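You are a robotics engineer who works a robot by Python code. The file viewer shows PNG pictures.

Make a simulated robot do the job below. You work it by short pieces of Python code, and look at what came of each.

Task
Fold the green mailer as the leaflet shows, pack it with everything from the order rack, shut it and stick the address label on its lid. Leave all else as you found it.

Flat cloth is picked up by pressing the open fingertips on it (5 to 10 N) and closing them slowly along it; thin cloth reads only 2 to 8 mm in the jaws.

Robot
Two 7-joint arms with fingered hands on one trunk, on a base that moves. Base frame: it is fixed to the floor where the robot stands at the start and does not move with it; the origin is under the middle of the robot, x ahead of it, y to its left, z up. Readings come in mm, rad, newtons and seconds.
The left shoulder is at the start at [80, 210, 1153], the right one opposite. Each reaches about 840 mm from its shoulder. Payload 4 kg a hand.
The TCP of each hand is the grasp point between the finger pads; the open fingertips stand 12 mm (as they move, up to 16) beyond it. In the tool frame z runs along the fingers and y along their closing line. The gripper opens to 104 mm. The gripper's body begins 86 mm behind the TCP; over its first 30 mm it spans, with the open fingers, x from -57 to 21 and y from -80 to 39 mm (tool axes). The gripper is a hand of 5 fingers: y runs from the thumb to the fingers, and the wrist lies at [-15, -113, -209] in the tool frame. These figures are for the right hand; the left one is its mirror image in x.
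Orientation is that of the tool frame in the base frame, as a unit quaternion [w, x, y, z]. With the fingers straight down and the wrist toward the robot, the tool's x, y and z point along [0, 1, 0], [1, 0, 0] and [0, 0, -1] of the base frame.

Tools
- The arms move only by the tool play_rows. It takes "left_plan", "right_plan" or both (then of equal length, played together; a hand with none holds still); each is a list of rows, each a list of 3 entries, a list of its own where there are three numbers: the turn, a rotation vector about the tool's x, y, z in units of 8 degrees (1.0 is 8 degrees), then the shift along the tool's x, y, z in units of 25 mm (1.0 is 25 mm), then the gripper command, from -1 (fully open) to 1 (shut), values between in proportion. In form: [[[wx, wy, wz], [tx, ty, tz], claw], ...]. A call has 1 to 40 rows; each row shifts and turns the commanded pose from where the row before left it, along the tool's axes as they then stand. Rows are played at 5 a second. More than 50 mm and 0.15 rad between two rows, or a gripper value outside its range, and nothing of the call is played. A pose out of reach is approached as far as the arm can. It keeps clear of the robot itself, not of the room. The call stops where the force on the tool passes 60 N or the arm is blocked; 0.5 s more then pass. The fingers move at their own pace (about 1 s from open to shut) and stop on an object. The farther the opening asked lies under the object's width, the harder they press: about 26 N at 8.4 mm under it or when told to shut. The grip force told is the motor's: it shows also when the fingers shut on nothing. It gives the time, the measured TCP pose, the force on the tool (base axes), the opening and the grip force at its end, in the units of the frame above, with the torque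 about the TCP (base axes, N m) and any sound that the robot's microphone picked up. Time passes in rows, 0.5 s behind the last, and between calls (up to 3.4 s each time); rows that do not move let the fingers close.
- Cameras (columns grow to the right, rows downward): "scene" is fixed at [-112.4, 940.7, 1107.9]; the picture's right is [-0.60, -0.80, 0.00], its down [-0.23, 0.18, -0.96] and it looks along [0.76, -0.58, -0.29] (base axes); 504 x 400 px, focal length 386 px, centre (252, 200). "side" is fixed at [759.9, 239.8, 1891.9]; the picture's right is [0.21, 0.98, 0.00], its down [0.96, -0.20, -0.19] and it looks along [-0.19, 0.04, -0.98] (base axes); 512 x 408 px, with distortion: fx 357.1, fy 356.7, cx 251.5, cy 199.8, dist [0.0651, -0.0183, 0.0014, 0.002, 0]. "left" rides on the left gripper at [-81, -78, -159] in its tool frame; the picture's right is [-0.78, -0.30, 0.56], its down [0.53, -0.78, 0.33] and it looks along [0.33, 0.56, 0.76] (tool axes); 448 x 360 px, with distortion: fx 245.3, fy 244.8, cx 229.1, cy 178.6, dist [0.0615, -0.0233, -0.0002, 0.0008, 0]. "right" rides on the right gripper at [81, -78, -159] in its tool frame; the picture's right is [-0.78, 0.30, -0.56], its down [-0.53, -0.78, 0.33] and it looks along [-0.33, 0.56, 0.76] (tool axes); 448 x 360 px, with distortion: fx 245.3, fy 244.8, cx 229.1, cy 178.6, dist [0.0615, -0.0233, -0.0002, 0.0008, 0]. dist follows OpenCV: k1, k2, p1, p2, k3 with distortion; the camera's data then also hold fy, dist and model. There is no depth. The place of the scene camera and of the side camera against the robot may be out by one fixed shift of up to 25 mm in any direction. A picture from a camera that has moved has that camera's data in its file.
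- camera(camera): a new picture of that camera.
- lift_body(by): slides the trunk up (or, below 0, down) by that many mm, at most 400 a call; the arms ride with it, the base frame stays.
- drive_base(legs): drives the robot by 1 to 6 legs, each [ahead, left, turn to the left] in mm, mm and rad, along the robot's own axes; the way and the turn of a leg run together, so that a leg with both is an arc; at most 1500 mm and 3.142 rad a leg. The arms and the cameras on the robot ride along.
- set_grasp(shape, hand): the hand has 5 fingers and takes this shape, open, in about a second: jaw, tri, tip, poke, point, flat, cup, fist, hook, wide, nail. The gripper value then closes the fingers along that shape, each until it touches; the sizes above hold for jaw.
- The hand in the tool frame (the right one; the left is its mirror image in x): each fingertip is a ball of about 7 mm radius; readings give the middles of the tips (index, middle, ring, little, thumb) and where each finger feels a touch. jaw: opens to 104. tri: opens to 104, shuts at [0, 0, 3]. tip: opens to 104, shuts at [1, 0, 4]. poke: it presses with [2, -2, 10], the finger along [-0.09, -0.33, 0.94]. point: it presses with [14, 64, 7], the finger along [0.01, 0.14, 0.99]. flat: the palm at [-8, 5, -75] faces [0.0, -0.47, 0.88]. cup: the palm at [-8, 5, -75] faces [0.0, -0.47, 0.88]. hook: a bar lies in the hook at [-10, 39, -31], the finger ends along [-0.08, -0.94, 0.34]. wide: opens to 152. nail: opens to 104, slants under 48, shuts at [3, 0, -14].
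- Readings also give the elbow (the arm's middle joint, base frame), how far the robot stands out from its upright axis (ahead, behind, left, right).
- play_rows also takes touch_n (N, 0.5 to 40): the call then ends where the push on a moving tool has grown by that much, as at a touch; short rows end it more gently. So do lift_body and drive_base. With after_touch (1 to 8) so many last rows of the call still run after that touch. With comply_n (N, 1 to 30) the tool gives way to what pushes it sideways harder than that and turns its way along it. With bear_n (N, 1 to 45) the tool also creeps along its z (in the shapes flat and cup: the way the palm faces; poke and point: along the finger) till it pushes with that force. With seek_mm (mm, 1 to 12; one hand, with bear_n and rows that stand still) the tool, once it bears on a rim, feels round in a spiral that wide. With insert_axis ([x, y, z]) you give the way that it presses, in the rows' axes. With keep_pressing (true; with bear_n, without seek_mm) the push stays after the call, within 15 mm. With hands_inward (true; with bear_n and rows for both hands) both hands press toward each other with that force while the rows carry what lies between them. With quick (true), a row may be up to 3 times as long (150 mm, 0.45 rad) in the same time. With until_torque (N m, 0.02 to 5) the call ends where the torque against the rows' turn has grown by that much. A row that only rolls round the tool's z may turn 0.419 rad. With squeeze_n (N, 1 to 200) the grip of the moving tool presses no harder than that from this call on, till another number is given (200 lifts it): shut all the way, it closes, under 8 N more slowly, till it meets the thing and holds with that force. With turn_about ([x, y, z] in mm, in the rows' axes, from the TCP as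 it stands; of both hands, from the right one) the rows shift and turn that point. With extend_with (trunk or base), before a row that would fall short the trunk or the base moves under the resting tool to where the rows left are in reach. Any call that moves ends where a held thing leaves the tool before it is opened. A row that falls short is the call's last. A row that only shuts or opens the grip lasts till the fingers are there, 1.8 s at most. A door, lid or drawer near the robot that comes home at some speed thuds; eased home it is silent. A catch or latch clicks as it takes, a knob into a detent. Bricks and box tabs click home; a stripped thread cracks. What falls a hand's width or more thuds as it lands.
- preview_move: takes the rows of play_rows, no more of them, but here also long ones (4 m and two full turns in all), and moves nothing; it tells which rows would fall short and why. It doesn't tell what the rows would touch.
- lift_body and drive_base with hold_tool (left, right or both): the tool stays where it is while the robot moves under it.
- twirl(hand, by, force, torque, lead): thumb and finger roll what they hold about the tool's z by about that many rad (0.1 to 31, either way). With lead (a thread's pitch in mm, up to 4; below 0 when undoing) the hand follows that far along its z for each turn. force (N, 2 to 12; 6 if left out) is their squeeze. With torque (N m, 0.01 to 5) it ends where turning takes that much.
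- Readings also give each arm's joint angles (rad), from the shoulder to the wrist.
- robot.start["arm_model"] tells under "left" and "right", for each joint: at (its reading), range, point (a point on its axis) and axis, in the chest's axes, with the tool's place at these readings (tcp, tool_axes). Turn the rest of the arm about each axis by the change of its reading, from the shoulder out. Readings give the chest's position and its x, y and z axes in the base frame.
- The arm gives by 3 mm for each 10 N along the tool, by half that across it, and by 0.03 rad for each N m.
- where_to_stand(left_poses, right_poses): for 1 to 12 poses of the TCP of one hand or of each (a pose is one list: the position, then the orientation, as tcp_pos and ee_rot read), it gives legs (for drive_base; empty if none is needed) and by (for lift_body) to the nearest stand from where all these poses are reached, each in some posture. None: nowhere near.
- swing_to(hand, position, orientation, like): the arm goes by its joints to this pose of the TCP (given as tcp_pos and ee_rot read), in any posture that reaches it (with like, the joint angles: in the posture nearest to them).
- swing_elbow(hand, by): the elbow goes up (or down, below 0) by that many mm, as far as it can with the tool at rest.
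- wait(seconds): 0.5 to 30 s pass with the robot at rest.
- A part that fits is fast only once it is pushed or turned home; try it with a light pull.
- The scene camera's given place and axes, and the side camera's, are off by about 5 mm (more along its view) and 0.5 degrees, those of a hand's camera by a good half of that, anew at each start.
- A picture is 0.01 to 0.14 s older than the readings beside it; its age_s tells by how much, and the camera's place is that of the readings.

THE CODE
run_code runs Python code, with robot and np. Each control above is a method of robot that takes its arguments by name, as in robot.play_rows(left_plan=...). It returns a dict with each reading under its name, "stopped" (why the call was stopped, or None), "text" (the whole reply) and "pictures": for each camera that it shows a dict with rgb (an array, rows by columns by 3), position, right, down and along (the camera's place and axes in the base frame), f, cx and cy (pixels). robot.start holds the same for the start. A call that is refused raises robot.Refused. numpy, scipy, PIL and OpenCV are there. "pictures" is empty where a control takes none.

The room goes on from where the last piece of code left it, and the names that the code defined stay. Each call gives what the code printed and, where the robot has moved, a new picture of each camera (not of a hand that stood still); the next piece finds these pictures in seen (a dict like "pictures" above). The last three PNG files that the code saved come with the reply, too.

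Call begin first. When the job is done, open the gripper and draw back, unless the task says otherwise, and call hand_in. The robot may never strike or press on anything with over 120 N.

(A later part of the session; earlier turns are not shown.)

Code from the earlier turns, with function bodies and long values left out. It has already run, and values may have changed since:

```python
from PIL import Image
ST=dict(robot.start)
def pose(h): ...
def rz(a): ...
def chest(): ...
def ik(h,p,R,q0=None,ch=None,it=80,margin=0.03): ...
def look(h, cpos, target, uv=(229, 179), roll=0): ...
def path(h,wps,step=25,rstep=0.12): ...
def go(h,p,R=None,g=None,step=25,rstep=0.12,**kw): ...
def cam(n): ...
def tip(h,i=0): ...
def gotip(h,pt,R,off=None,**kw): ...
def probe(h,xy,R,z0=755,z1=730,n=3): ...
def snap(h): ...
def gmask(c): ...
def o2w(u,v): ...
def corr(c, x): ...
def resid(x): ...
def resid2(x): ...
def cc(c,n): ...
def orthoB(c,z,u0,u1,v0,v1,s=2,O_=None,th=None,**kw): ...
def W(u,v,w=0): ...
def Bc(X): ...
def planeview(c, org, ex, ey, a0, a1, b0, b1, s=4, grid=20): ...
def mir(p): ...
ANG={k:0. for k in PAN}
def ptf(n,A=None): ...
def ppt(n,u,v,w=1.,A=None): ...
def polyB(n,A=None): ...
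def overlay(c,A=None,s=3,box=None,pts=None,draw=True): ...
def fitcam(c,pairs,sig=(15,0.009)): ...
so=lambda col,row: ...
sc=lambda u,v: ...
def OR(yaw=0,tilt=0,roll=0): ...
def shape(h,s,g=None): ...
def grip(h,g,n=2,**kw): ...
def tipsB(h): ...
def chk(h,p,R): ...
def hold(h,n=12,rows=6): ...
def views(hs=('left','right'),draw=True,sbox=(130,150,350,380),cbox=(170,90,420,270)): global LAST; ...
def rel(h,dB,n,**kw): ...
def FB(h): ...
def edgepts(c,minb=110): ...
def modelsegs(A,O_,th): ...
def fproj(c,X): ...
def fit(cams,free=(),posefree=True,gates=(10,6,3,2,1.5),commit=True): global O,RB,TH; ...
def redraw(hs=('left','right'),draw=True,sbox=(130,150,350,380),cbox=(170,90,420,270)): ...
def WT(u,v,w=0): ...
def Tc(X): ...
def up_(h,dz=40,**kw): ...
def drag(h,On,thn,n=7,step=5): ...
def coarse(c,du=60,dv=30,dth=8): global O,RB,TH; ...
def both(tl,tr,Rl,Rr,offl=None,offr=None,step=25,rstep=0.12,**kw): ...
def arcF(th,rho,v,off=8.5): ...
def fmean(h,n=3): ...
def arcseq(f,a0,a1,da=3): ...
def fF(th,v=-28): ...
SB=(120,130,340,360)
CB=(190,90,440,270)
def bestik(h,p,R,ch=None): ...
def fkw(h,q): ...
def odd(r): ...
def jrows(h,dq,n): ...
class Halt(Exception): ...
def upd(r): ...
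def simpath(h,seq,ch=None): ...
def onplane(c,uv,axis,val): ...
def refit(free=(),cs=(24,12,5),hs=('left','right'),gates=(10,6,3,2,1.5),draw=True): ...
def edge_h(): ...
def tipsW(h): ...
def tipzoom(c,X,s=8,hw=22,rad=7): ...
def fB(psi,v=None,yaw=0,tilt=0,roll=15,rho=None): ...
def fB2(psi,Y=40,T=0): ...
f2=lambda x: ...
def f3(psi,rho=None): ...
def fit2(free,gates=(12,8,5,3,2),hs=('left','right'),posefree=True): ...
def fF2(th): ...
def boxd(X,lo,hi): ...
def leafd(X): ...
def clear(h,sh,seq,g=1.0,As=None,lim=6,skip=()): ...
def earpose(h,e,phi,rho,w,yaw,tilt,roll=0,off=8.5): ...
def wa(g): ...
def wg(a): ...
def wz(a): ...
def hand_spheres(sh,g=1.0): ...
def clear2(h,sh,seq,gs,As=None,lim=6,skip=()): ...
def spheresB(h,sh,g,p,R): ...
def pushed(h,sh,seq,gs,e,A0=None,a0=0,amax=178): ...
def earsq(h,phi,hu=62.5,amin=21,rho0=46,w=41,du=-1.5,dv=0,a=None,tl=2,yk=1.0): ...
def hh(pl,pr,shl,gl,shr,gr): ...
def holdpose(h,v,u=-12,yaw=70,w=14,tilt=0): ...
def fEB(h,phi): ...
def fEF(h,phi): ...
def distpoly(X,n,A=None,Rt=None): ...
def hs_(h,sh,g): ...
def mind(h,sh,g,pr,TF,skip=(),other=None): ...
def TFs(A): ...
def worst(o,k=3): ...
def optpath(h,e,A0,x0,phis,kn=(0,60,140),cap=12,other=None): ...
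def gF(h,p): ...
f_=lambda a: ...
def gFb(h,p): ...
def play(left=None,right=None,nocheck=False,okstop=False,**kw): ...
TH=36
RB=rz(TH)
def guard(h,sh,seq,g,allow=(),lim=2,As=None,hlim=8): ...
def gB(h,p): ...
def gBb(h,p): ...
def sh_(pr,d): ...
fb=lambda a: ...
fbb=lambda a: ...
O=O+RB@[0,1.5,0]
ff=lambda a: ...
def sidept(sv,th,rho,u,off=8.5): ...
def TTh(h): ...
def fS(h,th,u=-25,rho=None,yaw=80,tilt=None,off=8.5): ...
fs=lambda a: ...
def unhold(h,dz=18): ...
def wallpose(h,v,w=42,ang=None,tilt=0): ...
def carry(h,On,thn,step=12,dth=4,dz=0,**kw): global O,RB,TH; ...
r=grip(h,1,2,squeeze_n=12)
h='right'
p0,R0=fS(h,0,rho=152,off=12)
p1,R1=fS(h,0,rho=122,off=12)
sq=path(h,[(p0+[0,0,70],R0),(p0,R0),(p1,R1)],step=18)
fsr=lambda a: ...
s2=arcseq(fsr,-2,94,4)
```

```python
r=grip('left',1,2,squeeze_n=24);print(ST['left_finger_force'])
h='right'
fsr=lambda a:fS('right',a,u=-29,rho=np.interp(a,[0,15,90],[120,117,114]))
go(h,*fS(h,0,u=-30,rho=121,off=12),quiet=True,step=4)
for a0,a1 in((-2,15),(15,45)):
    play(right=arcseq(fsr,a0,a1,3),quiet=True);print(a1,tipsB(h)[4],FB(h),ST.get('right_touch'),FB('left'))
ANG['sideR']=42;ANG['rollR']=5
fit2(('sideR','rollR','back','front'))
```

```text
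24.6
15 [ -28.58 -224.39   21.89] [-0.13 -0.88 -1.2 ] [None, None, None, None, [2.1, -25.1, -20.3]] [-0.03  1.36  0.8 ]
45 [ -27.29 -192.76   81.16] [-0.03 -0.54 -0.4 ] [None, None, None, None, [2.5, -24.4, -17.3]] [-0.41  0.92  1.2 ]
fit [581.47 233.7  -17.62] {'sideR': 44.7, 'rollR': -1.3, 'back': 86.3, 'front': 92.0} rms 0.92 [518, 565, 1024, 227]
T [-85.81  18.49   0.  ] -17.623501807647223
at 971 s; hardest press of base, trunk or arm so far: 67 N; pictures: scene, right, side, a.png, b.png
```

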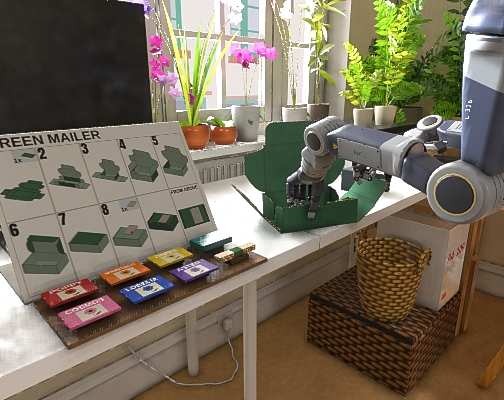

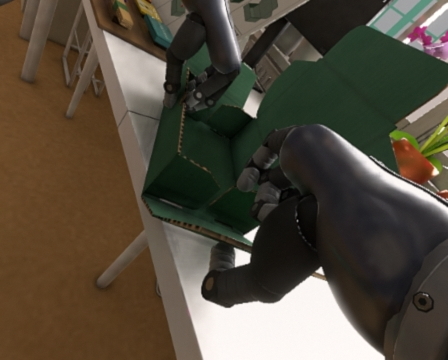

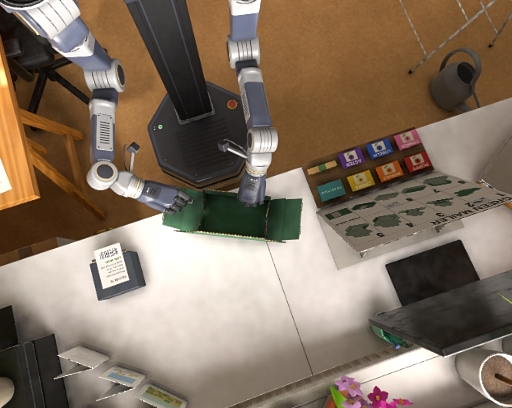

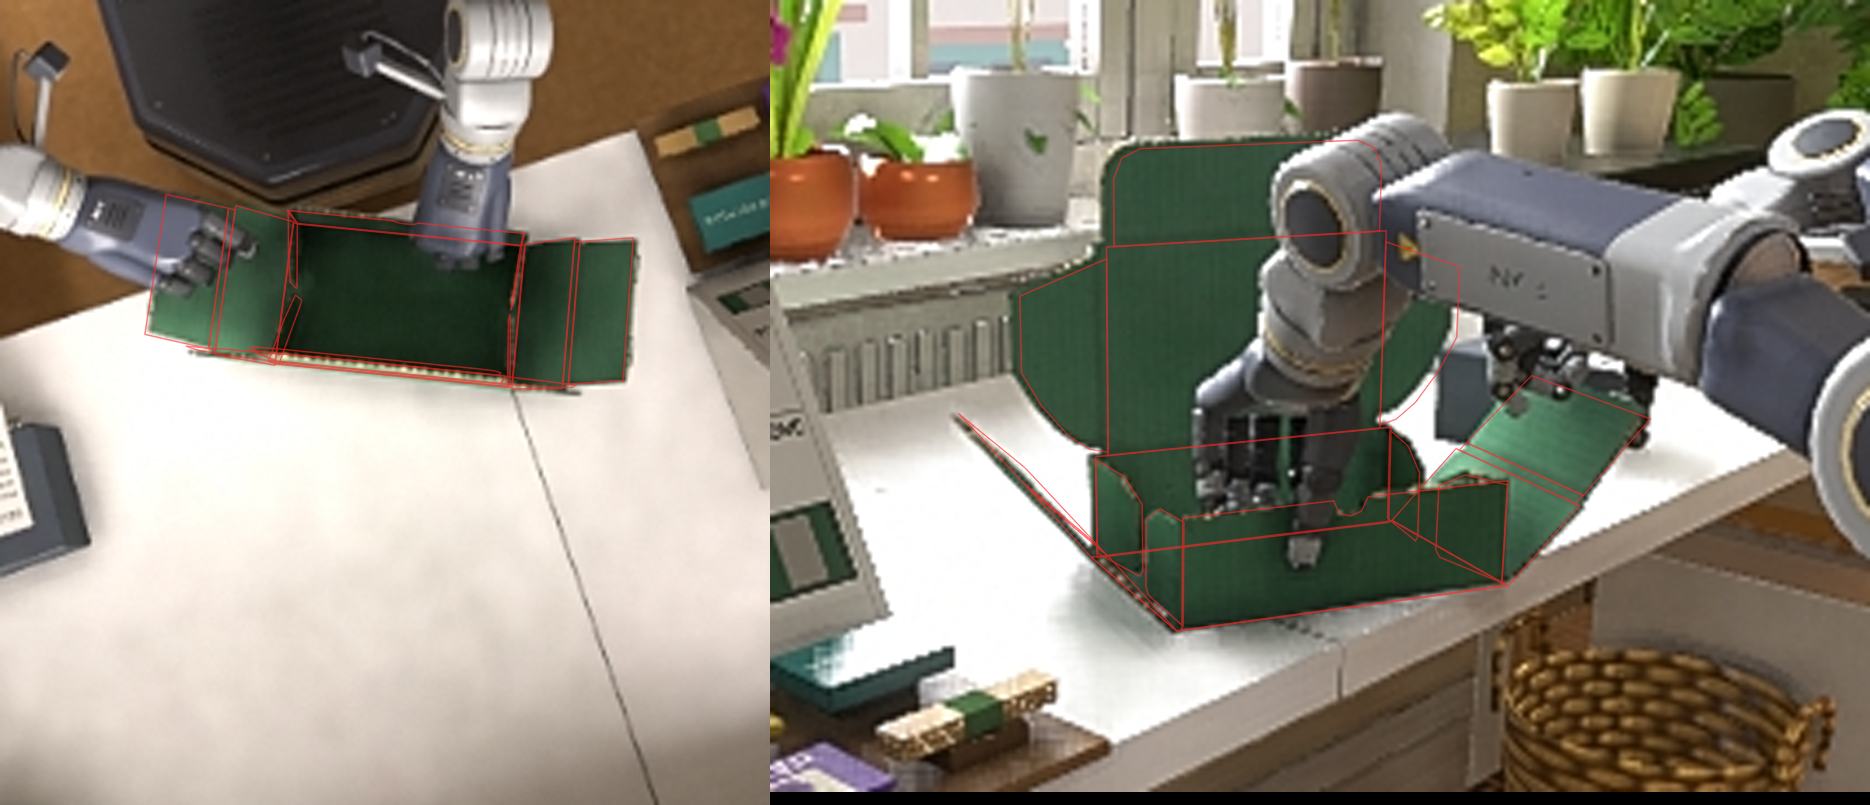

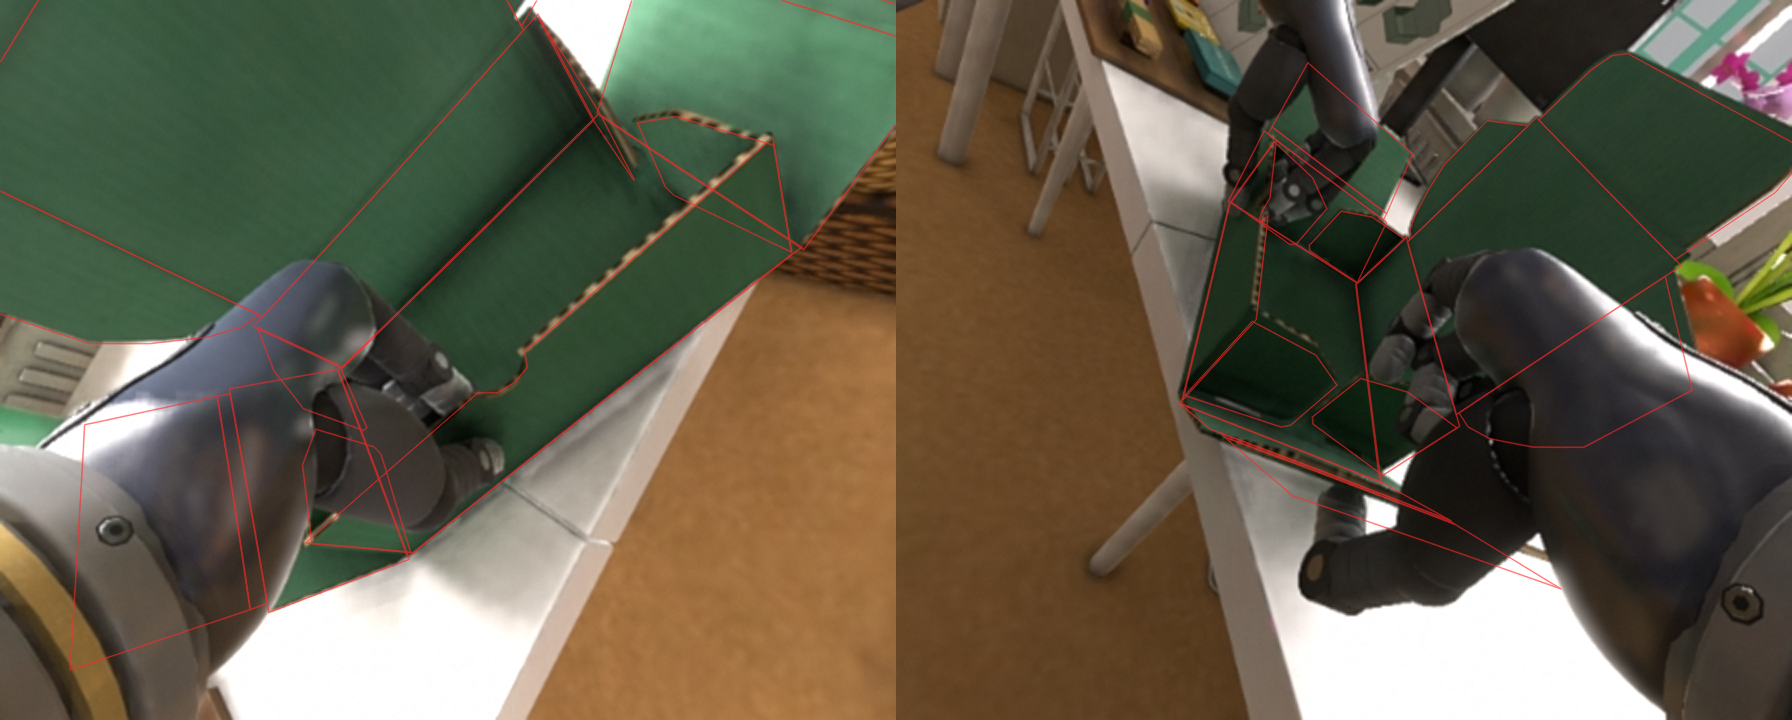

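```python
h='right'
sq=arcseq(fsr,45,93,3)
guard(h,'nail',sq,0.15,allow=('inR',),As=[{**ANG,'sideR':min(a,90),'rollR':3} for a in np.linspace(48,93,len(sq))],hlim=6)
play(right=sq,quiet=True);print(tipsB(h)[4],FB(h),ST.get('right_touch'),FB('left'))
ANG['sideR']=88;ANG['rollR']=6;ANG['back']=83
fit2(('sideR','rollR','back','front'))
def rollA(s,psi,side=90): return {**ANG,'side'+s:side,'roll'+s:psi/2,'in'+s:psi/2}
def inpt(s,psi,rho,u,off=8.5,side=90):
    sv=1 if s=='L' else -1
    return ppt('in'+s,u,sv*(178.4+rho),1.4-off,rollA(s,psi,side))
def fR1(h,psi,u=None):
    s=h[0].upper();sv=1 if h=='left' else -1
    g=np.interp(psi,[10,80],[0.15,0.55]);a=7.5+26*(1-g)
    R=OR(-sv*80,np.interp(psi,[0,90],[5,-6]))
    u=np.interp(psi,[0,90],[-29,-20]) if u is None else u
    return (W(*inpt(s,psi,np.interp(psi,[0,90],[43,46]),u))-R@[-sv*1.3,-a,-15.1],R),g
S=[fR1(h,a) for a in range(5,96,10)]
guard(h,'nail',[x[0] for x in S],[x[1] for x in S],allow=('inR',),As=[rollA('R',a) for a in range(5,96,10)],hlim=6)
```

```text
clear right {('thumbtip', 'inR'): (-3.6, 15), ('f2', 'inR'): (5.3, 14)}
  hands (33.7, 'f0', 'palm', 15)
[ -29.2  -110.48  114.35] [ 0.69 -0.52 -0.6 ] [None, None, [-26.9, -9.6, -37.0], None, [4.3, -25.1, -10.6]] [-0.45  1.43  0.1 ]
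fit [582.35 238.52 -17.93] {'sideR': 84.3, 'rollR': 2.1, 'back': 85.0, 'front': 91.7} rms 0.87 [439, 663, 593, 337]
T [-84.36  23.17   0.  ] -17.93226664786782
clear right {('thumbtip', 'inR'): (-0.4, 0), ('f1', 'inR'): (4.9, 3), ('thumb', 'inR'): (2.4, 9)}
  hands (5.8, 'palm', 'palm', 9)
Traceback (most recent call last):
  File "code111", line 18, in <module>
    guard(h,'nail',[x[0] for x in S],[x[1] for x in S],allow=('inR',),As=[rollA('R',a) for a in range(5,96,10)],hlim=6)
    ~~~~~^^^^^^^^^^^^^^^^^^^^^^^^^^^^^^^^^^^^^^^^^^^^^^^^^^^^^^^^^^^^^^^^^^^^^^^^^^^^^^^^^^^^^^^^^^^^^^^^^^^^^^^^^^^^^^
  File "code96", line 11, in guard
    if best[0]<hlim: raise Halt()
                     ^^^^^^^^^^^^
Halt
at 974 s; hardest press of base, trunk or arm so far: 67 N; pictures: scene, right, side, a.png, b.png
```

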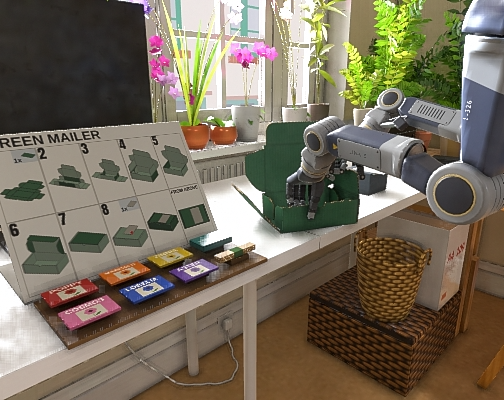

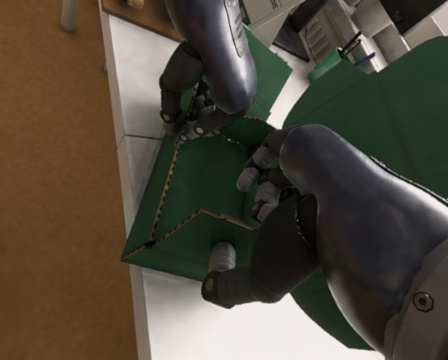

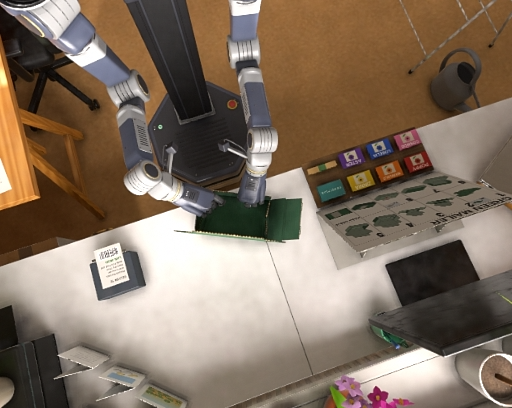

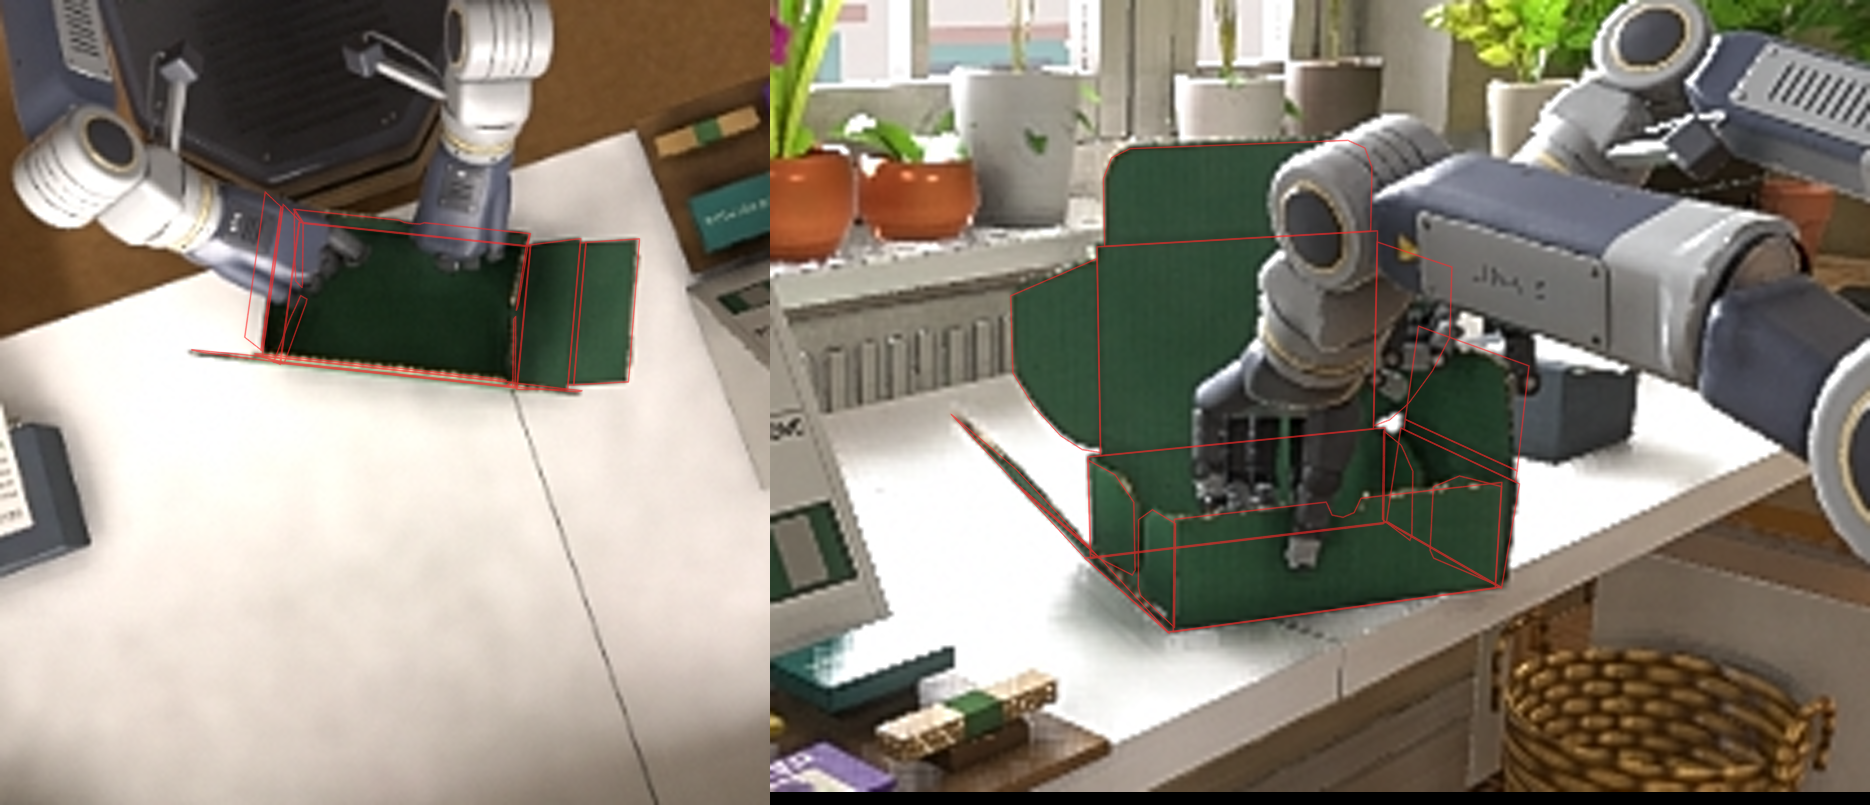

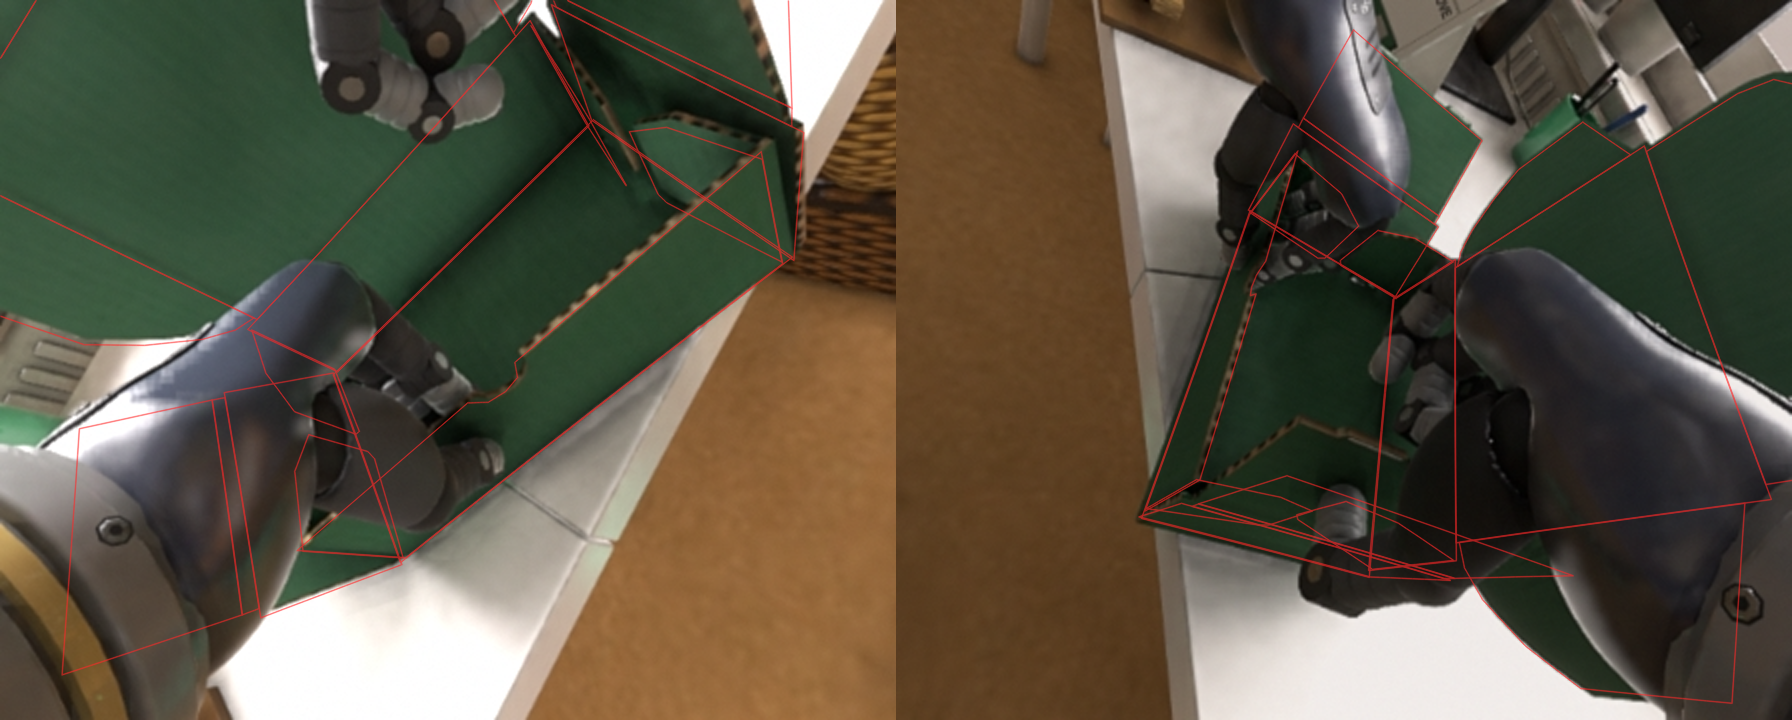

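```python
O=WT(-85.8,18.5,0);TH=-17.7;RB=rz(TH)
ANG.update(sideR=85,rollR=9,inR=8,back=84,front=91)
fit(list(LAST.values()),('sideR','rollR','inR','back','front','earFR','earBR'),gates=(6,3,2,1.5),posefree=False)
fit(list(LAST.values()),('sideR','rollR','inR','back','front','earFR','earBR'),gates=(3,2,1.5));print(Tc(O),TH)
print(tipsB('right'))
Image.fromarray(overlay(LAST['left'],s=6,box=(270,0,448,150))).save('a.png')
Image.fromarray(overlay(LAST['right'],s=6,box=(100,150,300,310))).save('b.png')
```

```text
fit [581.48 233.71 -17.7 ] {'sideR': 87.1, 'rollR': 19.6, 'inR': -9.7, 'back': 85.3, 'front': 91.1, 'earFR': 95.8, 'earBR': 94.4} rms 0.79 [417, 505, 620, 123]
fit [582.01 236.88 -18.18] {'sideR': 83.7, 'rollR': 30.7, 'inR': -17.5, 'back': 84.9, 'front': 91.6, 'earFR': 92.5, 'earBR': 85.7} rms 0.64 [433, 617, 578, 172]
[-84.89  21.59   0.  ] -18.17917835827551
[[ -19.57  -56.11  118.42]
 [ -14.55  -93.5   147.8 ]
 [   0.76  -99.73  155.44]
 [  12.44 -102.79  161.81]
 [ -27.64 -113.95  114.35]]
at 974 s; hardest press of base, trunk or arm so far: 67 N; pictures: a.png, b.png
```

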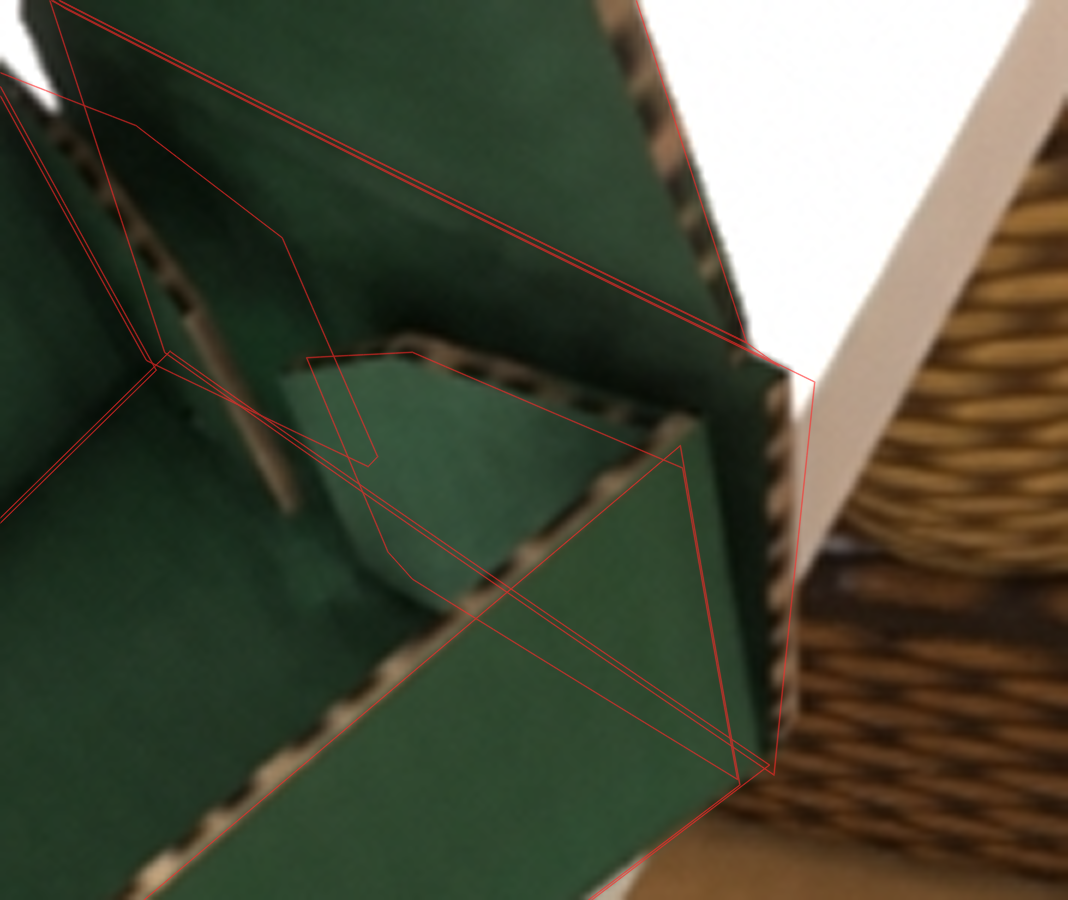

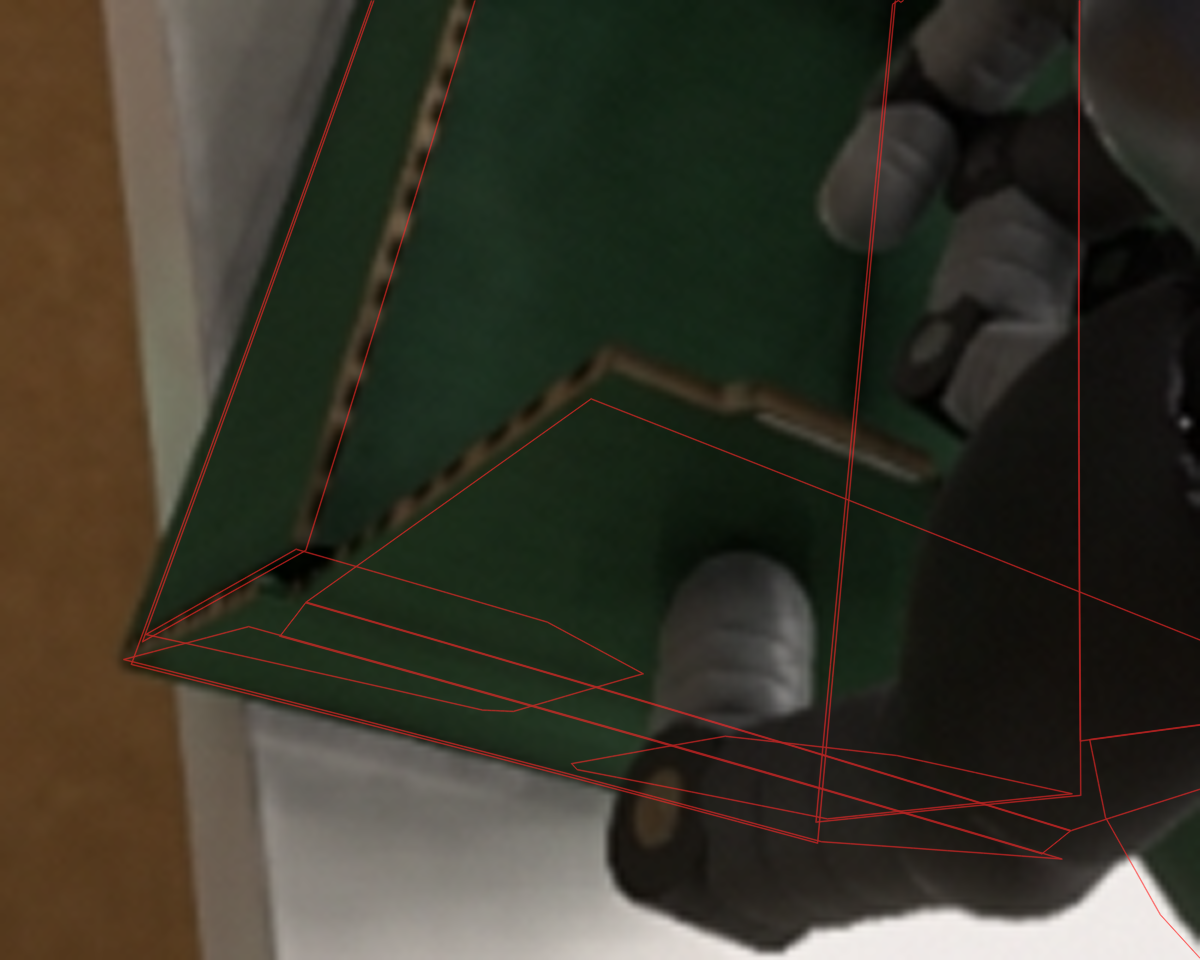

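```python
O=WT(-85.8,18.8,0);TH=-17.8;RB=rz(TH)
ANG.update(sideR=86,rollR=9,inR=6,back=84,front=91,earFR=95,earBR=102)
h='right'
def fR1(h,psi,u=None,side=89):
    s=h[0].upper();sv=1 if h=='left' else -1
    g=np.interp(psi,[25,80],[0.15,0.5]);a=7.5+26*(1-g)
    R=OR(-sv*80,np.interp(psi,[0,90],[5,-3]))
    u=np.interp(psi,[10,90],[-29,-17]) if u is None else u
    return (W(*inpt(s,psi,np.interp(psi,[0,30,90],[44,47,47]),u,side=side))-R@[-sv*1.3,-a,-15.1],R),g
ps=list(range(10,91,5))
S=[fR1(h,a) for a in ps]
guard(h,'nail',[x[0] for x in S],[x[1] for x in S],allow=('inR',),As=[rollA('R',a) for a in ps],hlim=6)
play(right=[x[0] for x in S[:10]],gr=[x[1] for x in S[:10]],quiet=True);print(tipsB(h)[4],FB(h),ST.get('right_touch'),FB('left'))
ANG.update(rollA('R',55,89))
views(('left','right'),False,SB,CB)
Image.fromarray(np.hstack([overlay(LAST['left'],s=5,box=(250,0,448,190)),overlay(LAST['right'],s=5,box=(100,120,300,310))])).save('b.png')
```

```text
clear right {('thumbtip', 'inR'): (0.9, 15), ('thumb', 'inR'): (4.0, 16)}
  hands (10.7, 'f0', 'f0', 11)
[-22.22 -71.61 109.06] [-0.77 -1.19  2.2 ] [None, None, None, None, [3.6, -20.5, -8.2]] [-0.89  2.13 -1.3 ]
at 977 s; hardest press of base, trunk or arm so far: 67 N; pictures: scene, right, side, a.png, b.png
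```

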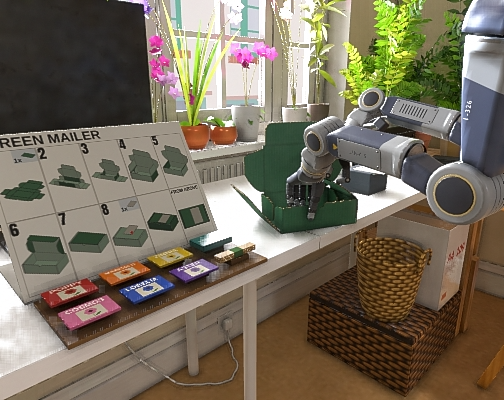

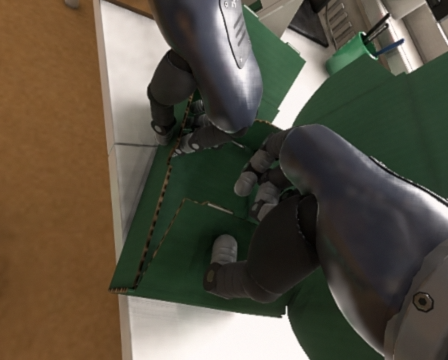

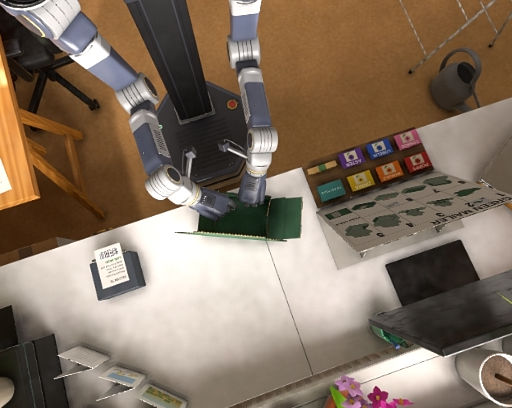

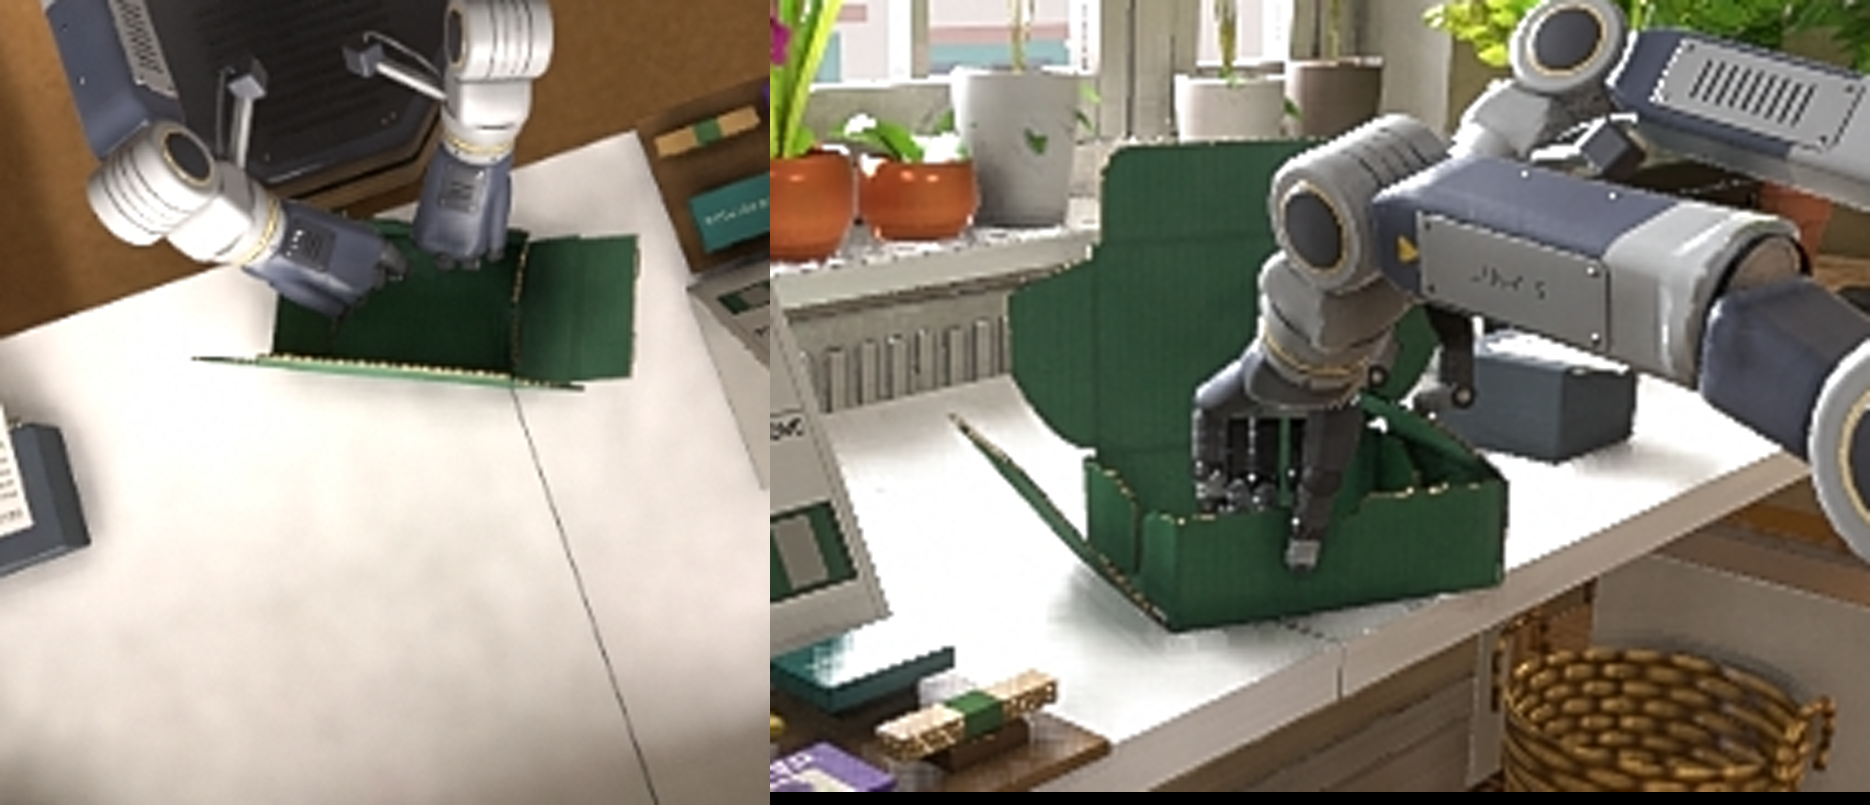

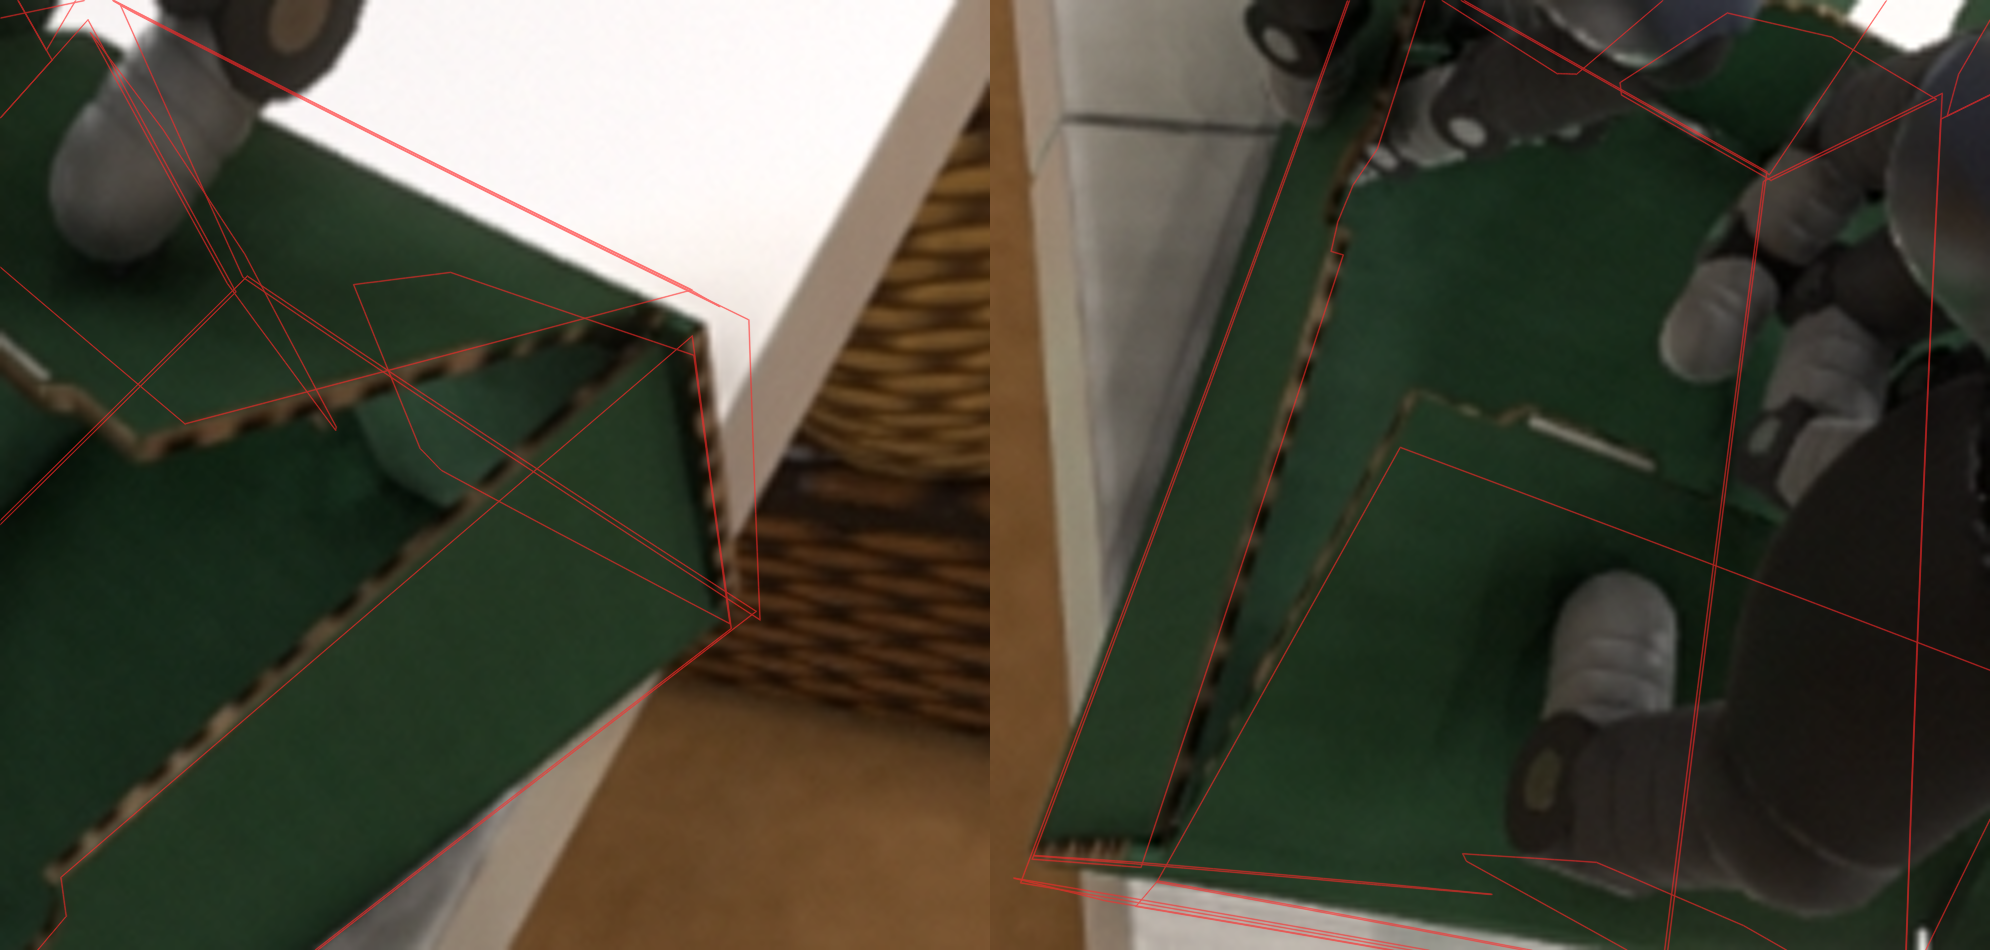

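```python
ANG.update(sideR=91,rollR=45,inR=13)
O=O+RB@[0,3,0]
fit(list(LAST.values()),('back','front'),gates=(6,3,2,1.5));print(Tc(O),TH)
h='right'
def fR1(h,psi,u=None,side=90):
    s=h[0].upper();sv=1 if h=='left' else -1
    g=np.interp(psi,[25,55,80],[0.15,0.34,0.6]);a=7.5+26*(1-g)
    R=OR(-sv*80,np.interp(psi,[0,90],[5,-1]))
    u=np.interp(psi,[10,90],[-29,-15]) if u is None else u
    return (W(*inpt(s,psi,np.interp(psi,[0,30,90],[44,47,45]),u,side=side))-R@[-sv*1.3,-a,-15.1],R),g
ps=list(range(60,96,5))
S=[fR1(h,a) for a in ps]
guard(h,'nail',[x[0] for x in S],[x[1] for x in S],allow=('inR',),As=[rollA('R',a) for a in ps],hlim=5)
play(right=[x[0] for x in S],gr=[x[1] for x in S],quiet=True);print(tipsB(h)[4],FB(h),ST.get('right_touch'),FB('left'))
ANG.update(sideR=91,rollR=75,inR=20)
views(('left','right'),False,SB,CB)
Image.fromarray(np.hstack([overlay(LAST['left'],s=5,box=(250,0,448,190)),overlay(LAST['right'],s=5,box=(80,140,280,330))])).save('b.png')
```

```text
fit [582.96 235.92 -15.8 ] {'back': 85.4, 'front': 91.1} rms 0.71 [452, 541, 321, 370]
[-84.07  20.52   0.  ] -15.803573885290177
clear right {('thumbtip', 'inR'): (-0.2, 0), ('thumb', 'inR'): (0.5, 7)}
  hands (12.2, 'f0', 'palm', 0)
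[-16.62 -57.81  72.43] [-1.11  1.35  2.  ] [None, None, None, None, [-1.4, -23.5, -7.1]] [ 0.4 -0.3 -1.5]
at 979 s; hardest press of base, trunk or arm so far: 67 N; pictures: scene, right, side, a.png, b.png
```

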